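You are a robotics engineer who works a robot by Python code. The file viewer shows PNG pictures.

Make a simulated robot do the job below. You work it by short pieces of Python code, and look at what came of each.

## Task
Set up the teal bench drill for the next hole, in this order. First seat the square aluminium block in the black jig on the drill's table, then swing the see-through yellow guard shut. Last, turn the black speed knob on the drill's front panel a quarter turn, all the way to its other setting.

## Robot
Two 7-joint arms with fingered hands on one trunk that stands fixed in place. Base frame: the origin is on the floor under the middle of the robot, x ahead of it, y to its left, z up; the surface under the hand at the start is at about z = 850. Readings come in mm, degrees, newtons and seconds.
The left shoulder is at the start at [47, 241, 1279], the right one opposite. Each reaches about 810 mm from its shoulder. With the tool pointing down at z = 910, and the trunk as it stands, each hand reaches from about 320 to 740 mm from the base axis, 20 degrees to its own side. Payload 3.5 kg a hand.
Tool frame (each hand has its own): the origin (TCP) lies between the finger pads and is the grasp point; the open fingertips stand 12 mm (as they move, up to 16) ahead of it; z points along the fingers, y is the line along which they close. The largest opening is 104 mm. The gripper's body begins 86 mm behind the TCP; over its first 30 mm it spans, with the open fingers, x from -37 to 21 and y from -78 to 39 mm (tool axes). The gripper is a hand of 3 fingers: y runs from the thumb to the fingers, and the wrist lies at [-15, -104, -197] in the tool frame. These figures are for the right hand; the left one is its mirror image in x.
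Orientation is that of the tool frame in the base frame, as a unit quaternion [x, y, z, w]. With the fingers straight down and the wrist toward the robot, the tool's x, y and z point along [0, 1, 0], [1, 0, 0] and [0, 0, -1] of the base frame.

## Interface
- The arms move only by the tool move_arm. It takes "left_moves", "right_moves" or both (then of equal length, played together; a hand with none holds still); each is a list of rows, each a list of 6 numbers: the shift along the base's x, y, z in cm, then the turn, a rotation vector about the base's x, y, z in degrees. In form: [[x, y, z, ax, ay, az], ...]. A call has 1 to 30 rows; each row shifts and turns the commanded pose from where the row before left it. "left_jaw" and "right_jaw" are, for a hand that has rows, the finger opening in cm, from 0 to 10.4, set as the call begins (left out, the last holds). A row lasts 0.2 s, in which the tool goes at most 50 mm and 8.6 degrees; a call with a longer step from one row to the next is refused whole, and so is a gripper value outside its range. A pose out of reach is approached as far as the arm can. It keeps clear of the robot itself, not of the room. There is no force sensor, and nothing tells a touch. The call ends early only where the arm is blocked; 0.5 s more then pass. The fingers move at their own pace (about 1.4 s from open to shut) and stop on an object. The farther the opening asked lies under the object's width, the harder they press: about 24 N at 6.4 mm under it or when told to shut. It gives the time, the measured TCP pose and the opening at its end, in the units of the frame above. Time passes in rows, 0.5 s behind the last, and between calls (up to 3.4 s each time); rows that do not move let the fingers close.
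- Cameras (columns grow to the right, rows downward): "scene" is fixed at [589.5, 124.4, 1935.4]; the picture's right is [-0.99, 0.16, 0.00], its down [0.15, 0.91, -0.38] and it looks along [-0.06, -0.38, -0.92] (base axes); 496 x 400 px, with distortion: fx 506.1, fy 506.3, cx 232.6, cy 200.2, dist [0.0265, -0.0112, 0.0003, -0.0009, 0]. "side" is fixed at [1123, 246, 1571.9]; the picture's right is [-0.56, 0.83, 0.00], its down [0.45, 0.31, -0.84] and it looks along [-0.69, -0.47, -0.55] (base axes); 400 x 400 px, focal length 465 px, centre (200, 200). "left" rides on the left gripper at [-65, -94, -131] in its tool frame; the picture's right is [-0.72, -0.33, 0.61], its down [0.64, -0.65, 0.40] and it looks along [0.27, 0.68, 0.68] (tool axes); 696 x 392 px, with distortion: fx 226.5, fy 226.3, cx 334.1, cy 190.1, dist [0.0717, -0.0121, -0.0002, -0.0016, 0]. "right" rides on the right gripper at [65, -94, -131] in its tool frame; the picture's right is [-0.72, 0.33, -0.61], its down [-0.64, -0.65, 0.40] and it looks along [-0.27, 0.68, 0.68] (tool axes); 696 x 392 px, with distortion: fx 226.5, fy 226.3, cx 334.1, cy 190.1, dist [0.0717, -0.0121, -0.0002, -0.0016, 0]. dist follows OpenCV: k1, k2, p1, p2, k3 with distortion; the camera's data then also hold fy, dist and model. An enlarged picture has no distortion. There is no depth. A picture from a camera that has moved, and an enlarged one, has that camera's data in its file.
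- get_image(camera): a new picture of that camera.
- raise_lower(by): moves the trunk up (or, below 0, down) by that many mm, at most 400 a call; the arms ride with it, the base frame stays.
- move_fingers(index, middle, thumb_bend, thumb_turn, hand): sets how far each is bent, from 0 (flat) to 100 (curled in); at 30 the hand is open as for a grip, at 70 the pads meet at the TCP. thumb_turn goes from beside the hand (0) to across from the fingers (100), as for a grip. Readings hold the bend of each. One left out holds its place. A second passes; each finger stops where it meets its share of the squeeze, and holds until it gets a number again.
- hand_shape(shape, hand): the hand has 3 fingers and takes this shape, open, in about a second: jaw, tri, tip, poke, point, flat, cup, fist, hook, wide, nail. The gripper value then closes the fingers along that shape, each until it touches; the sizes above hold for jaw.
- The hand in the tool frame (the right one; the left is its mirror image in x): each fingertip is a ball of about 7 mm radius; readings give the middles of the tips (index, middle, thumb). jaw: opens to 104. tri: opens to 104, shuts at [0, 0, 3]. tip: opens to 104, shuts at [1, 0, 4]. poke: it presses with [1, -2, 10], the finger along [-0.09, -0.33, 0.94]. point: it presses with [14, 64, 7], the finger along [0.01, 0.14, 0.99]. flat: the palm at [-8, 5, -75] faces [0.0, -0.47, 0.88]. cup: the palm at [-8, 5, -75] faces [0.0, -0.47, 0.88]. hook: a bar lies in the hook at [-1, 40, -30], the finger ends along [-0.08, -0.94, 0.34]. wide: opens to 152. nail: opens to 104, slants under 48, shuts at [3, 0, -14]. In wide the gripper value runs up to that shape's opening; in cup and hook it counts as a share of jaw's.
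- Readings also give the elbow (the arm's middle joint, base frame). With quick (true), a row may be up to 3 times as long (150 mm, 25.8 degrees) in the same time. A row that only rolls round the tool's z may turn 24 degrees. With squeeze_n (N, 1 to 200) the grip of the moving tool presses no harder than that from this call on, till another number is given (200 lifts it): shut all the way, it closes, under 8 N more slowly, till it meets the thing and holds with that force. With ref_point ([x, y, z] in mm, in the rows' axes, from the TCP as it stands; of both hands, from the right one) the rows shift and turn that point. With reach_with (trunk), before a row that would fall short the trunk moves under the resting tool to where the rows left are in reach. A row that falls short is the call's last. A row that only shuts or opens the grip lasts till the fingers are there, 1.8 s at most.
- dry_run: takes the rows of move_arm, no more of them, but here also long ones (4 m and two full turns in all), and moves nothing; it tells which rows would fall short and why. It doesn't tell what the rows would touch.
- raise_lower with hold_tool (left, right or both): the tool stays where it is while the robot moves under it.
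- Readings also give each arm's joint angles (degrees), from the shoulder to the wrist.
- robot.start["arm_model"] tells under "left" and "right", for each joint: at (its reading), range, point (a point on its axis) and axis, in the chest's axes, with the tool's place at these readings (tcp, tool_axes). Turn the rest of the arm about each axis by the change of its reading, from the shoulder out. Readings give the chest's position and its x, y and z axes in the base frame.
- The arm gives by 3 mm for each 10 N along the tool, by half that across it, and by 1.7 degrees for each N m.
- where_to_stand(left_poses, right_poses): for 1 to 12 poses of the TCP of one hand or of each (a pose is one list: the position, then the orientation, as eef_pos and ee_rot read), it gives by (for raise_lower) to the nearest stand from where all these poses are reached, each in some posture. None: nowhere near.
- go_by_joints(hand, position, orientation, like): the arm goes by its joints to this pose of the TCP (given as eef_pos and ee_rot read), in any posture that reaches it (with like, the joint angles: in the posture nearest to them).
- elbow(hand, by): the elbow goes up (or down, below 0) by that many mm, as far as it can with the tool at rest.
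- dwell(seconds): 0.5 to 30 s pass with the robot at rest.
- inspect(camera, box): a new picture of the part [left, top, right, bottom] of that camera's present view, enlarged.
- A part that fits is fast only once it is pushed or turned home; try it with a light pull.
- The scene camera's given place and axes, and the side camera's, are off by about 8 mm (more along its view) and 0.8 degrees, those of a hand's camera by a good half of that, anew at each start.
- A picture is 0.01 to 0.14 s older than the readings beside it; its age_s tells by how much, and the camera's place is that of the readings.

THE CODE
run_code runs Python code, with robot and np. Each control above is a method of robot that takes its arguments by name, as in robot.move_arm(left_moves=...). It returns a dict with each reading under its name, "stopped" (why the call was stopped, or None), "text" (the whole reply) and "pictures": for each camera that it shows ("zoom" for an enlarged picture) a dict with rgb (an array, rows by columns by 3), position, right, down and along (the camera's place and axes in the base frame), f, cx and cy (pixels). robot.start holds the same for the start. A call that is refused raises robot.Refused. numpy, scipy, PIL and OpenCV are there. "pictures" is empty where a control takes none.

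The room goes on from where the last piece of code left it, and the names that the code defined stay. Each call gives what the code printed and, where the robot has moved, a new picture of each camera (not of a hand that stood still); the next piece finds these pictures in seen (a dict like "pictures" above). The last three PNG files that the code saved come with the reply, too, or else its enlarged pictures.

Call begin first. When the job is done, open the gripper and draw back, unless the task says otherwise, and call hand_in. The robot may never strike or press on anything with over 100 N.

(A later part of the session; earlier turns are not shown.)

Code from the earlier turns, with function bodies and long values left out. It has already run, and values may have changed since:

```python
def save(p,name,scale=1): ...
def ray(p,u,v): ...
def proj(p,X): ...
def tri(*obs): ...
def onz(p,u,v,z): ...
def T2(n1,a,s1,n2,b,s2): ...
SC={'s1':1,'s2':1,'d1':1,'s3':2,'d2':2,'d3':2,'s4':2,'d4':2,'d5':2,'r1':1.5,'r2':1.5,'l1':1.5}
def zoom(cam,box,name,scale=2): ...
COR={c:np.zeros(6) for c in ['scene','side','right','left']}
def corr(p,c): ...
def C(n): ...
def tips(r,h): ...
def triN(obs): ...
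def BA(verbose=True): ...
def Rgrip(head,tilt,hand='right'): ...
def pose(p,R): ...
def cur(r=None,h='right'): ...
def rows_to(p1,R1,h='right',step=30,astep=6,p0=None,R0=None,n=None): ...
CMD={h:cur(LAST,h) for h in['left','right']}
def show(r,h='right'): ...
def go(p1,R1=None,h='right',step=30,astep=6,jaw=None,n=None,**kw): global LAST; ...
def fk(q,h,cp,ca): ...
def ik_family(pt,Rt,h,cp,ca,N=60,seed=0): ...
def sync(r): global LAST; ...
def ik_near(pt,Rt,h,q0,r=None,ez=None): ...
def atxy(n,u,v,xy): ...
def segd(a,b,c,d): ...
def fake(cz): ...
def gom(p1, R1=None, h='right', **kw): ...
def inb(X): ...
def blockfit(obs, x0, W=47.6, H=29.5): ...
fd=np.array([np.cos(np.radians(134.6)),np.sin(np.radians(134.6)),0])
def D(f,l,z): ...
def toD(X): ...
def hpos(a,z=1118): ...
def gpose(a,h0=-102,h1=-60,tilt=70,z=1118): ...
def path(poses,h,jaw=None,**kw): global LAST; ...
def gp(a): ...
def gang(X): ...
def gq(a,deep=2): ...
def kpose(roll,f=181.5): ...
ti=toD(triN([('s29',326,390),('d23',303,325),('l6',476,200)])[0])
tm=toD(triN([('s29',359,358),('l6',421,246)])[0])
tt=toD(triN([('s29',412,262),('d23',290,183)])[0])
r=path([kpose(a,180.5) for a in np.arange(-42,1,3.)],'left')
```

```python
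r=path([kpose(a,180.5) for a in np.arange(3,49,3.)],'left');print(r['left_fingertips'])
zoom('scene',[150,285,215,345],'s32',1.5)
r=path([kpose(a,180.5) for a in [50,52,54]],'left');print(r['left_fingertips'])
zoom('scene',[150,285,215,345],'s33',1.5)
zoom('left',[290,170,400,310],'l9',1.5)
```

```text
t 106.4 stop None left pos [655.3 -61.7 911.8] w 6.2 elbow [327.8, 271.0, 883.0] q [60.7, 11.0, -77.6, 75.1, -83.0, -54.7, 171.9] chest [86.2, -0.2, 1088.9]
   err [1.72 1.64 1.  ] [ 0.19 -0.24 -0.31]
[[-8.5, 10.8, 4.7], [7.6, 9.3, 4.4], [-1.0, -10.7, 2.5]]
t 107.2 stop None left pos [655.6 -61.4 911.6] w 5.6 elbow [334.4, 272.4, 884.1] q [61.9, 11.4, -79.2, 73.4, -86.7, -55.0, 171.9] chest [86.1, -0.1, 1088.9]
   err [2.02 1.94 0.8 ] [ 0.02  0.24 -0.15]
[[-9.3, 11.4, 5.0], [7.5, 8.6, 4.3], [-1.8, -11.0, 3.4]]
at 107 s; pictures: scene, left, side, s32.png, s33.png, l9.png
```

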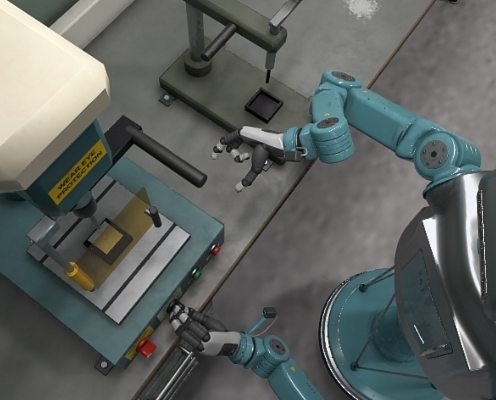

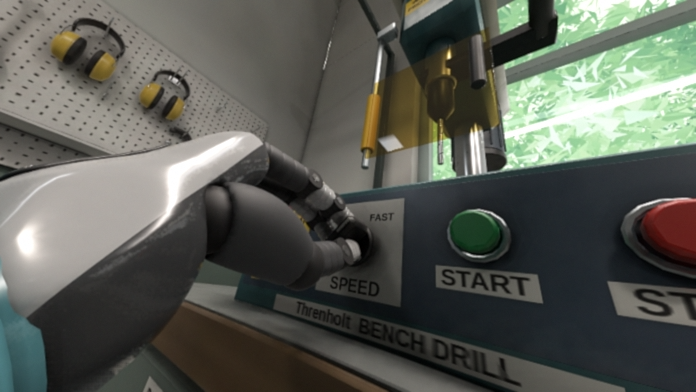

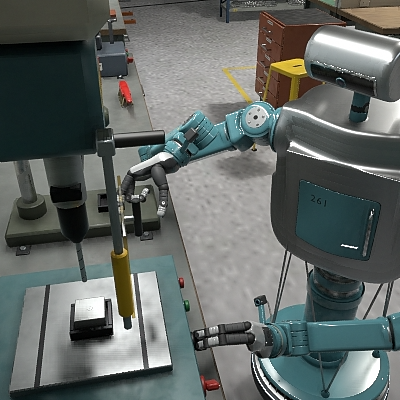

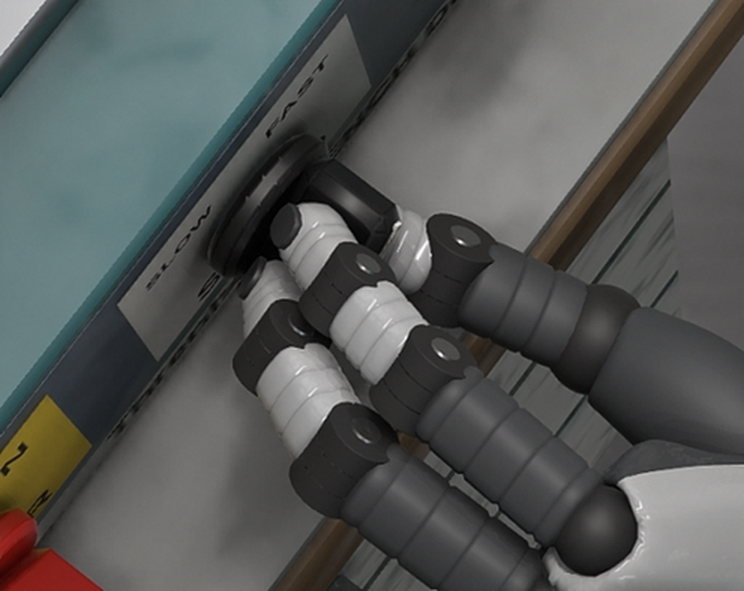

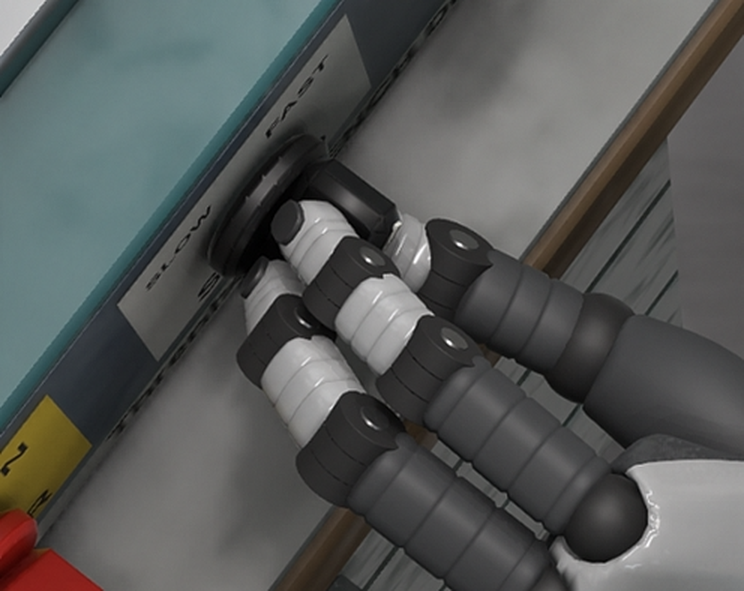

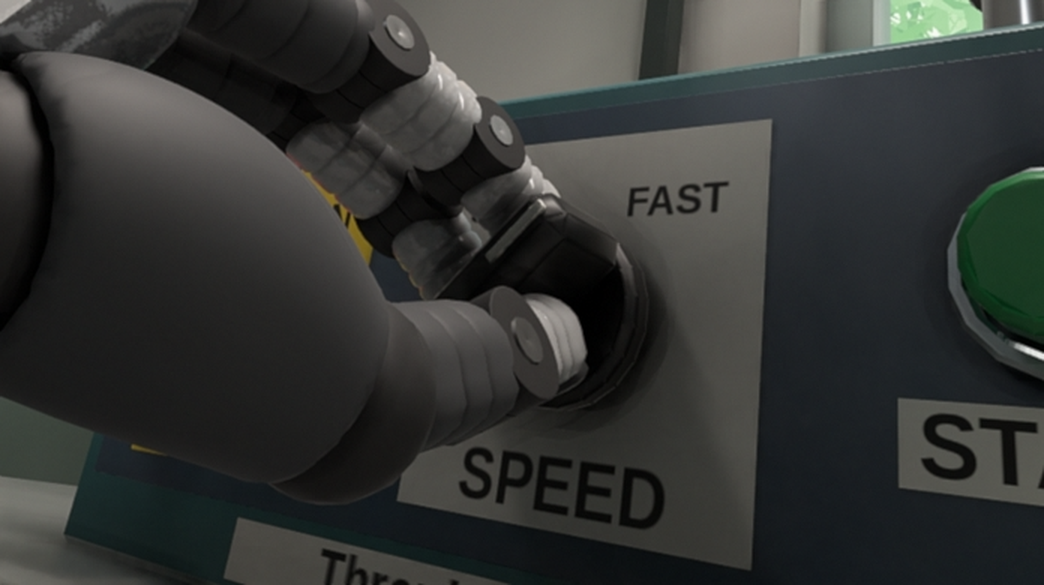

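```python
r=path([kpose(54,180.5)],'left',jaw=3.2)
r=robot.move_arm(left_moves=[[0]*6]*3);LAST=r;show(r,'left');print(r['left_fingertips'])
r=go(*kpose(54,215),'left',step=8)
r=go(D(255,45,915),kpose(20)[1],'left',step=10,astep=5)
zoom('scene',[155,290,200,330],'s34',1.5)
zoom('side',[180,325,220,365],'d25',1.5)
uv=proj(corr(robot.get_image(camera='left')['pictures']['left'],COR['left']),D(180,17,912));print(uv)
zoom('left',[int(uv[0]-50),int(uv[1]-40),int(uv[0]+50),int(uv[1]+40)],'l10',1.5)
```

```text
t 108.7 stop None left pos [653.9 -60.4 911.1] w 31.9 elbow [332.5, 275.0, 883.3] q [61.7, 11.7, -79.3, 73.8, -86.7, -55.0, 171.7] chest [86.0, -0.2, 1088.9]
   err [0.32 2.94 0.3 ] [ 0.18  0.17 -0.32]
t 109.4 stop None left pos [654.  -60.4 911.2] w 32.9 elbow [331.5, 271.9, 887.5] q [61.7, 11.7, -79.3, 73.8, -86.7, -55.0, 171.7] chest [86.0, -0.2, 1088.9]
   err [0.42 2.94 0.4 ] [ 0.18  0.17 -0.32]
[[-8.5, 23.1, 4.7], [8.3, 22.9, 4.2], [-0.2, -23.7, 2.6]]
t 110.8 stop None left pos [629.8 -37.6 909.3] w 32.9 elbow [320.2, 304.0, 881.5] q [60.1, 17.9, -80.3, 83.2, -84.9, -56.7, 168.2] chest [86.2, -0.2, 1088.4]
   err [ 0.45  1.18 -1.5 ] [ 0.18  0.17 -0.32]
t 112.6 stop None left pos [619.2   9.6 914.5] w 32.9 elbow [286.0, 334.7, 858.8] q [50.1, 23.2, -66.8, 102.4, -58.4, -54.9, 164.8] chest [86.2, -0.2, 1088.2]
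   err [-1.29  0.94 -0.5 ] [ 0.2  -0.16 -0.69]
[410.02 281.93]
at 113 s; pictures: scene, left, side, s34.png, d25.png, l10.png
```

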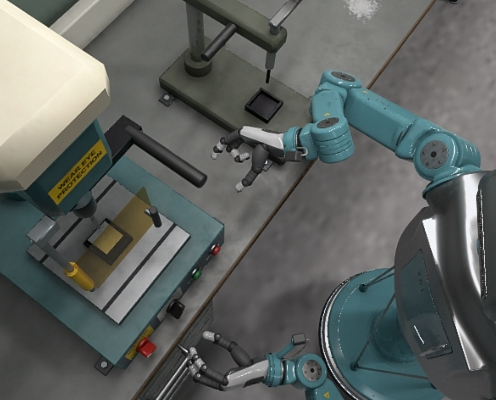

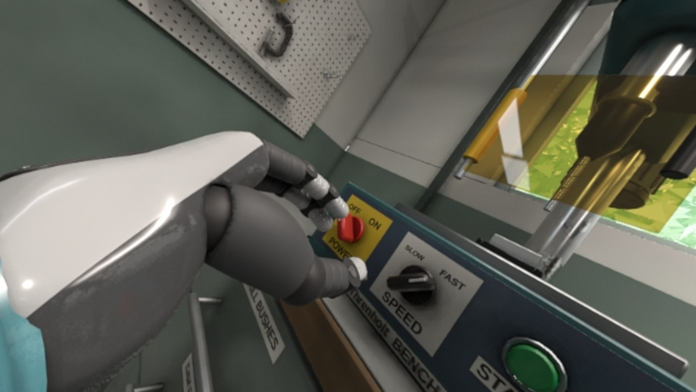

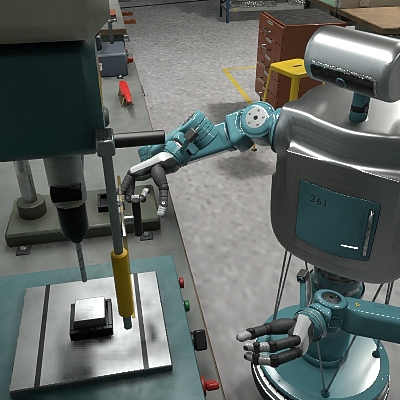

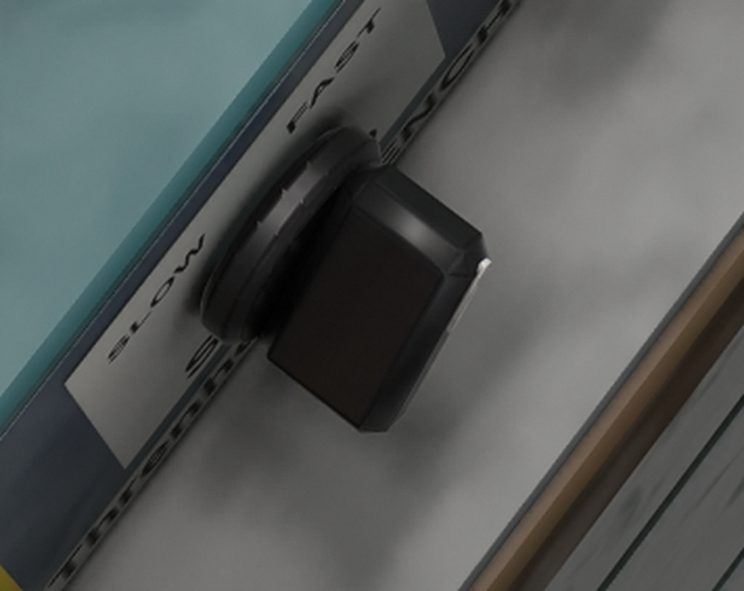

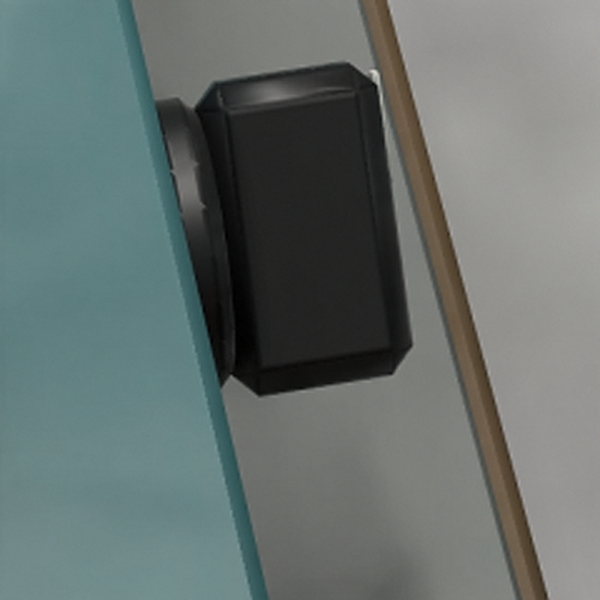

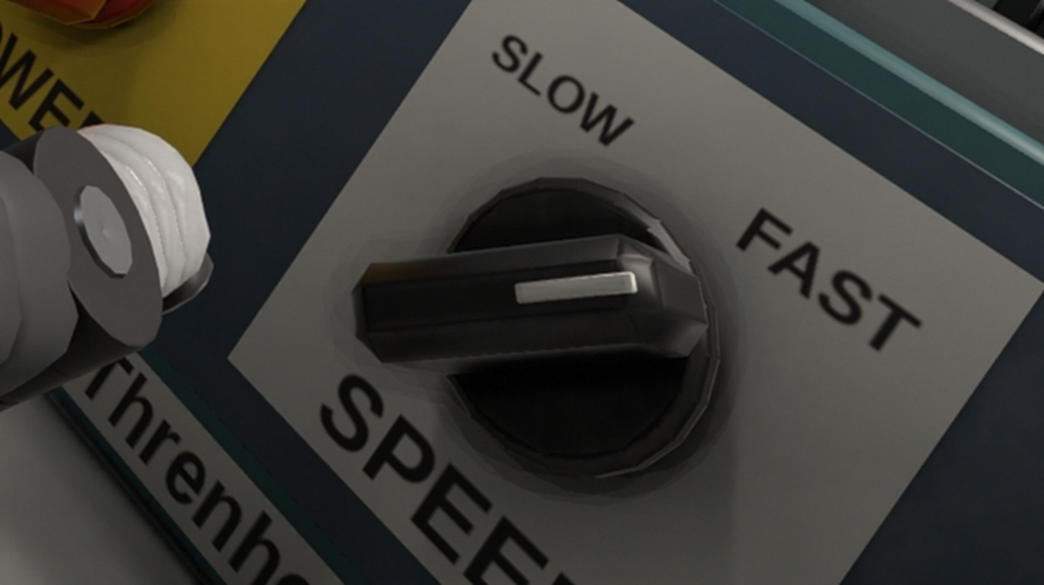

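```python
def onf(n,u,v,f):
    o,d=ray(C(n),u/SC[n],v/SC[n]);t=(f-toD(o)[0])/(d@fd);return toD(o+t*d)
a=onf('l10',517,293,190.3);b=onf('l10',634,283,190.3);print('now',a,b,np.degrees(np.arctan2(-(b-a)[1],(b-a)[2])))
a=onf('l10',229,358,160);b=onf('l10',1042,285,160);print('plate diagonal',a,b,np.degrees(np.arctan2(-(b-a)[1],(b-a)[2])))
a=onf('l6',577,318,190.3);b=onf('l6',615,287,190.3);print('before',np.degrees(np.arctan2(-(b-a)[1],(b-a)[2])))
r=go(D(320,90,1020),kpose(0)[1],'left',step=20,astep=5)
r=robot.hand_shape(shape='jaw',hand='left');LAST=r
r=go(CMD['left'][0],None,'left',n=1,jaw=10.4)
CMD['right']=cur(LAST,'right')
r=go(CMD['right'][0]+np.array([0,-25,30]),None,'right',step=12,jaw=10.4)
r=robot.dwell(seconds=2);LAST=r
zoom('scene',[0,160,260,400],'s35',2)
zoom('side',[0,160,270,400],'d26',2)
zoom('scene',[120,175,180,235],'s36',1.5)
```

```text
now [190.3   14.35 913.91] [190.3    5.04 922.96] 45.85076169140249
plate diagonal [160.    52.75 875.54] [160.   -18.87 947.23] 44.97625098933797
before -46.88310352369601
t 114.5 stop None left pos [ 608.3   89.9 1020. ] w 32.6 elbow [285.0, 387.0, 884.2] q [50.8, 32.2, -46.9, 127.0, -18.1, -63.8, 147.1] chest [86.2, -0.2, 1088.4]
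   err [1.41 3.36 0.  ] [ 0.14 -0.5  -0.37]
t 115.9 stop None left pos [ 607.    90.4 1020.3] w 96.6 elbow [285.0, 387.0, 884.2] q [50.8, 32.0, -46.9, 126.9, -18.2, -63.8, 147.1] chest [86.2, -0.2, 1088.4]
   err [0.11 3.86 0.3 ] [ 0.14 -0.5  -0.37]
t 117.3 stop None right pos [ 519.4 -332.3 1050.3] w 104.3 elbow [219.4, -509.6, 1010.4] q [59.7, 65.3, -15.8, 140.6, 44.1, -104.8, 124.7] chest [86.8, -0.7, 1086.6]
   err [0.8 0.4 0.2] [-0.16  0.23 -0.04]
at 121 s; pictures: scene, right, left, side, s35.png, d26.png, s36.png
```

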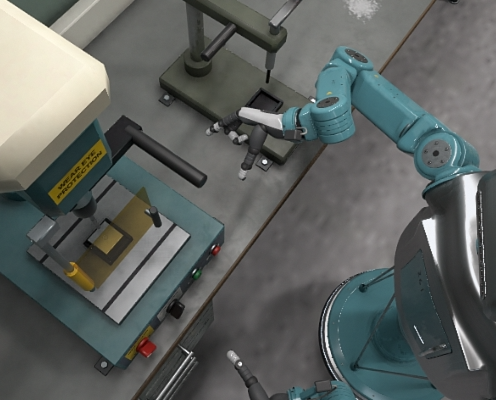

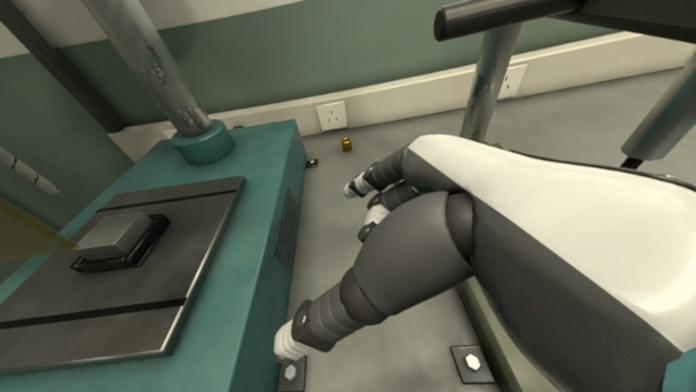

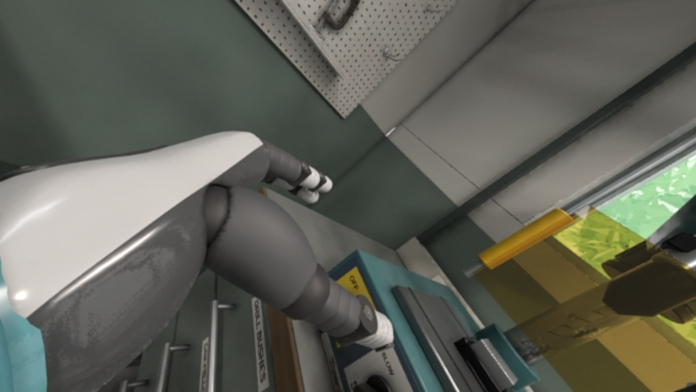

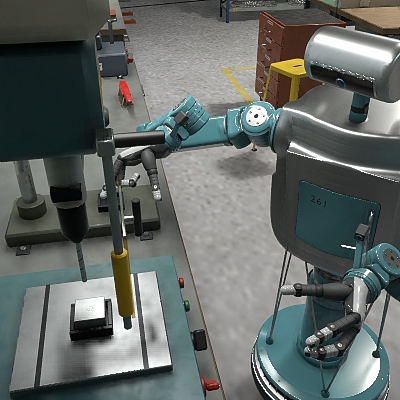

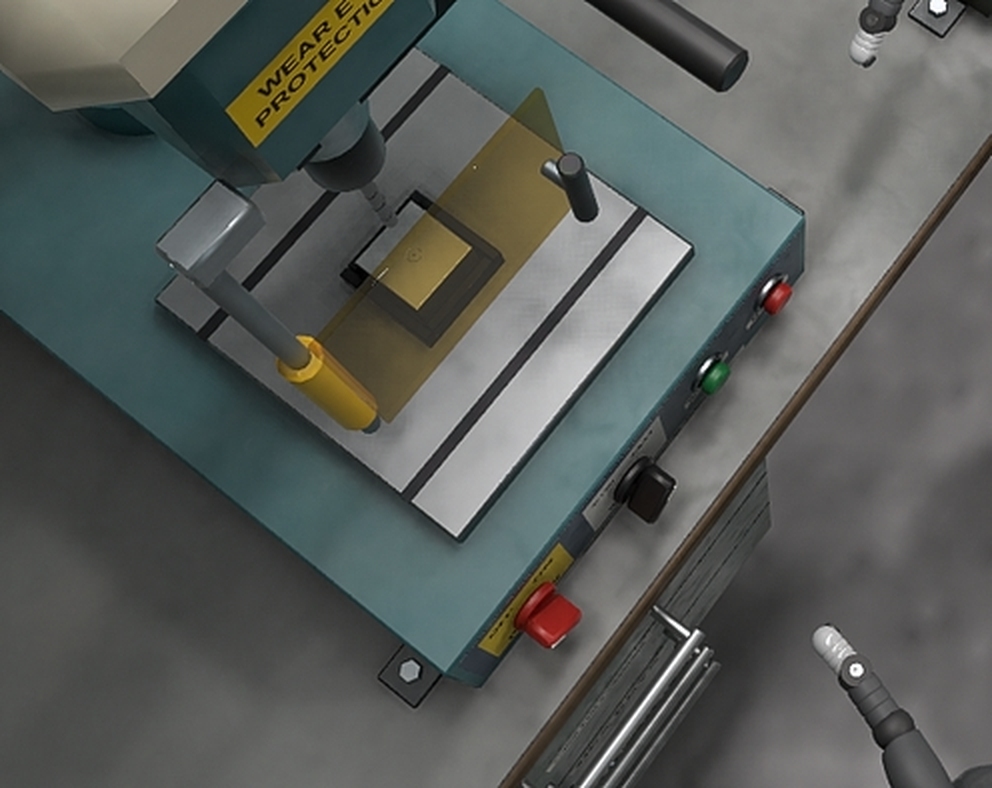

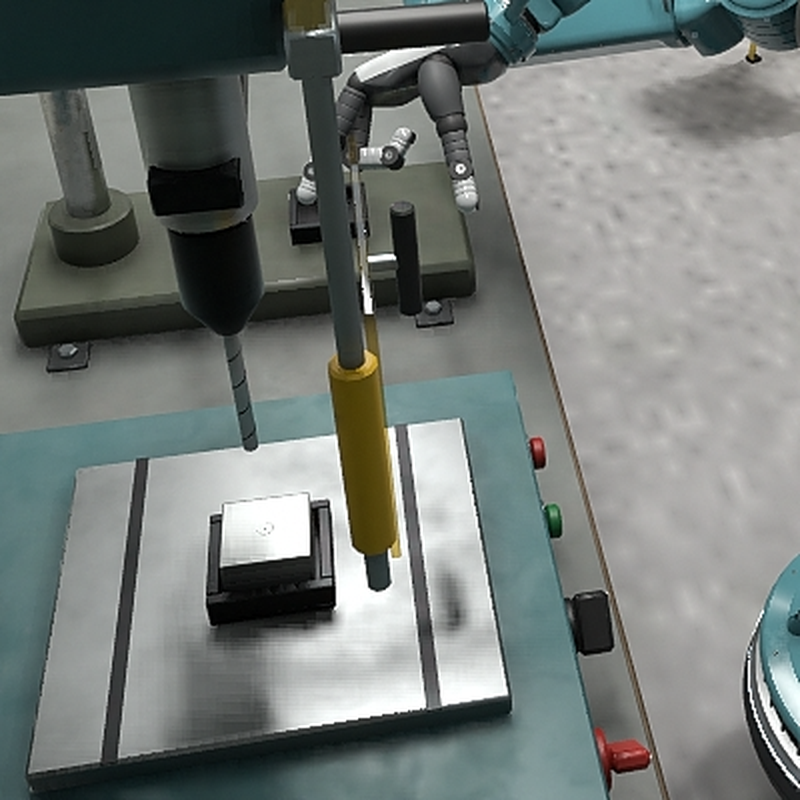

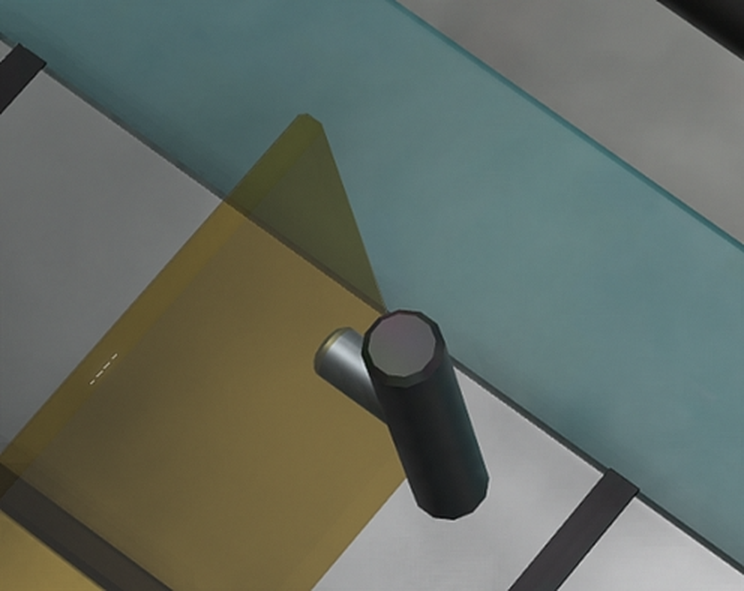

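Request:
hand_in()

```text
Handed in.
```

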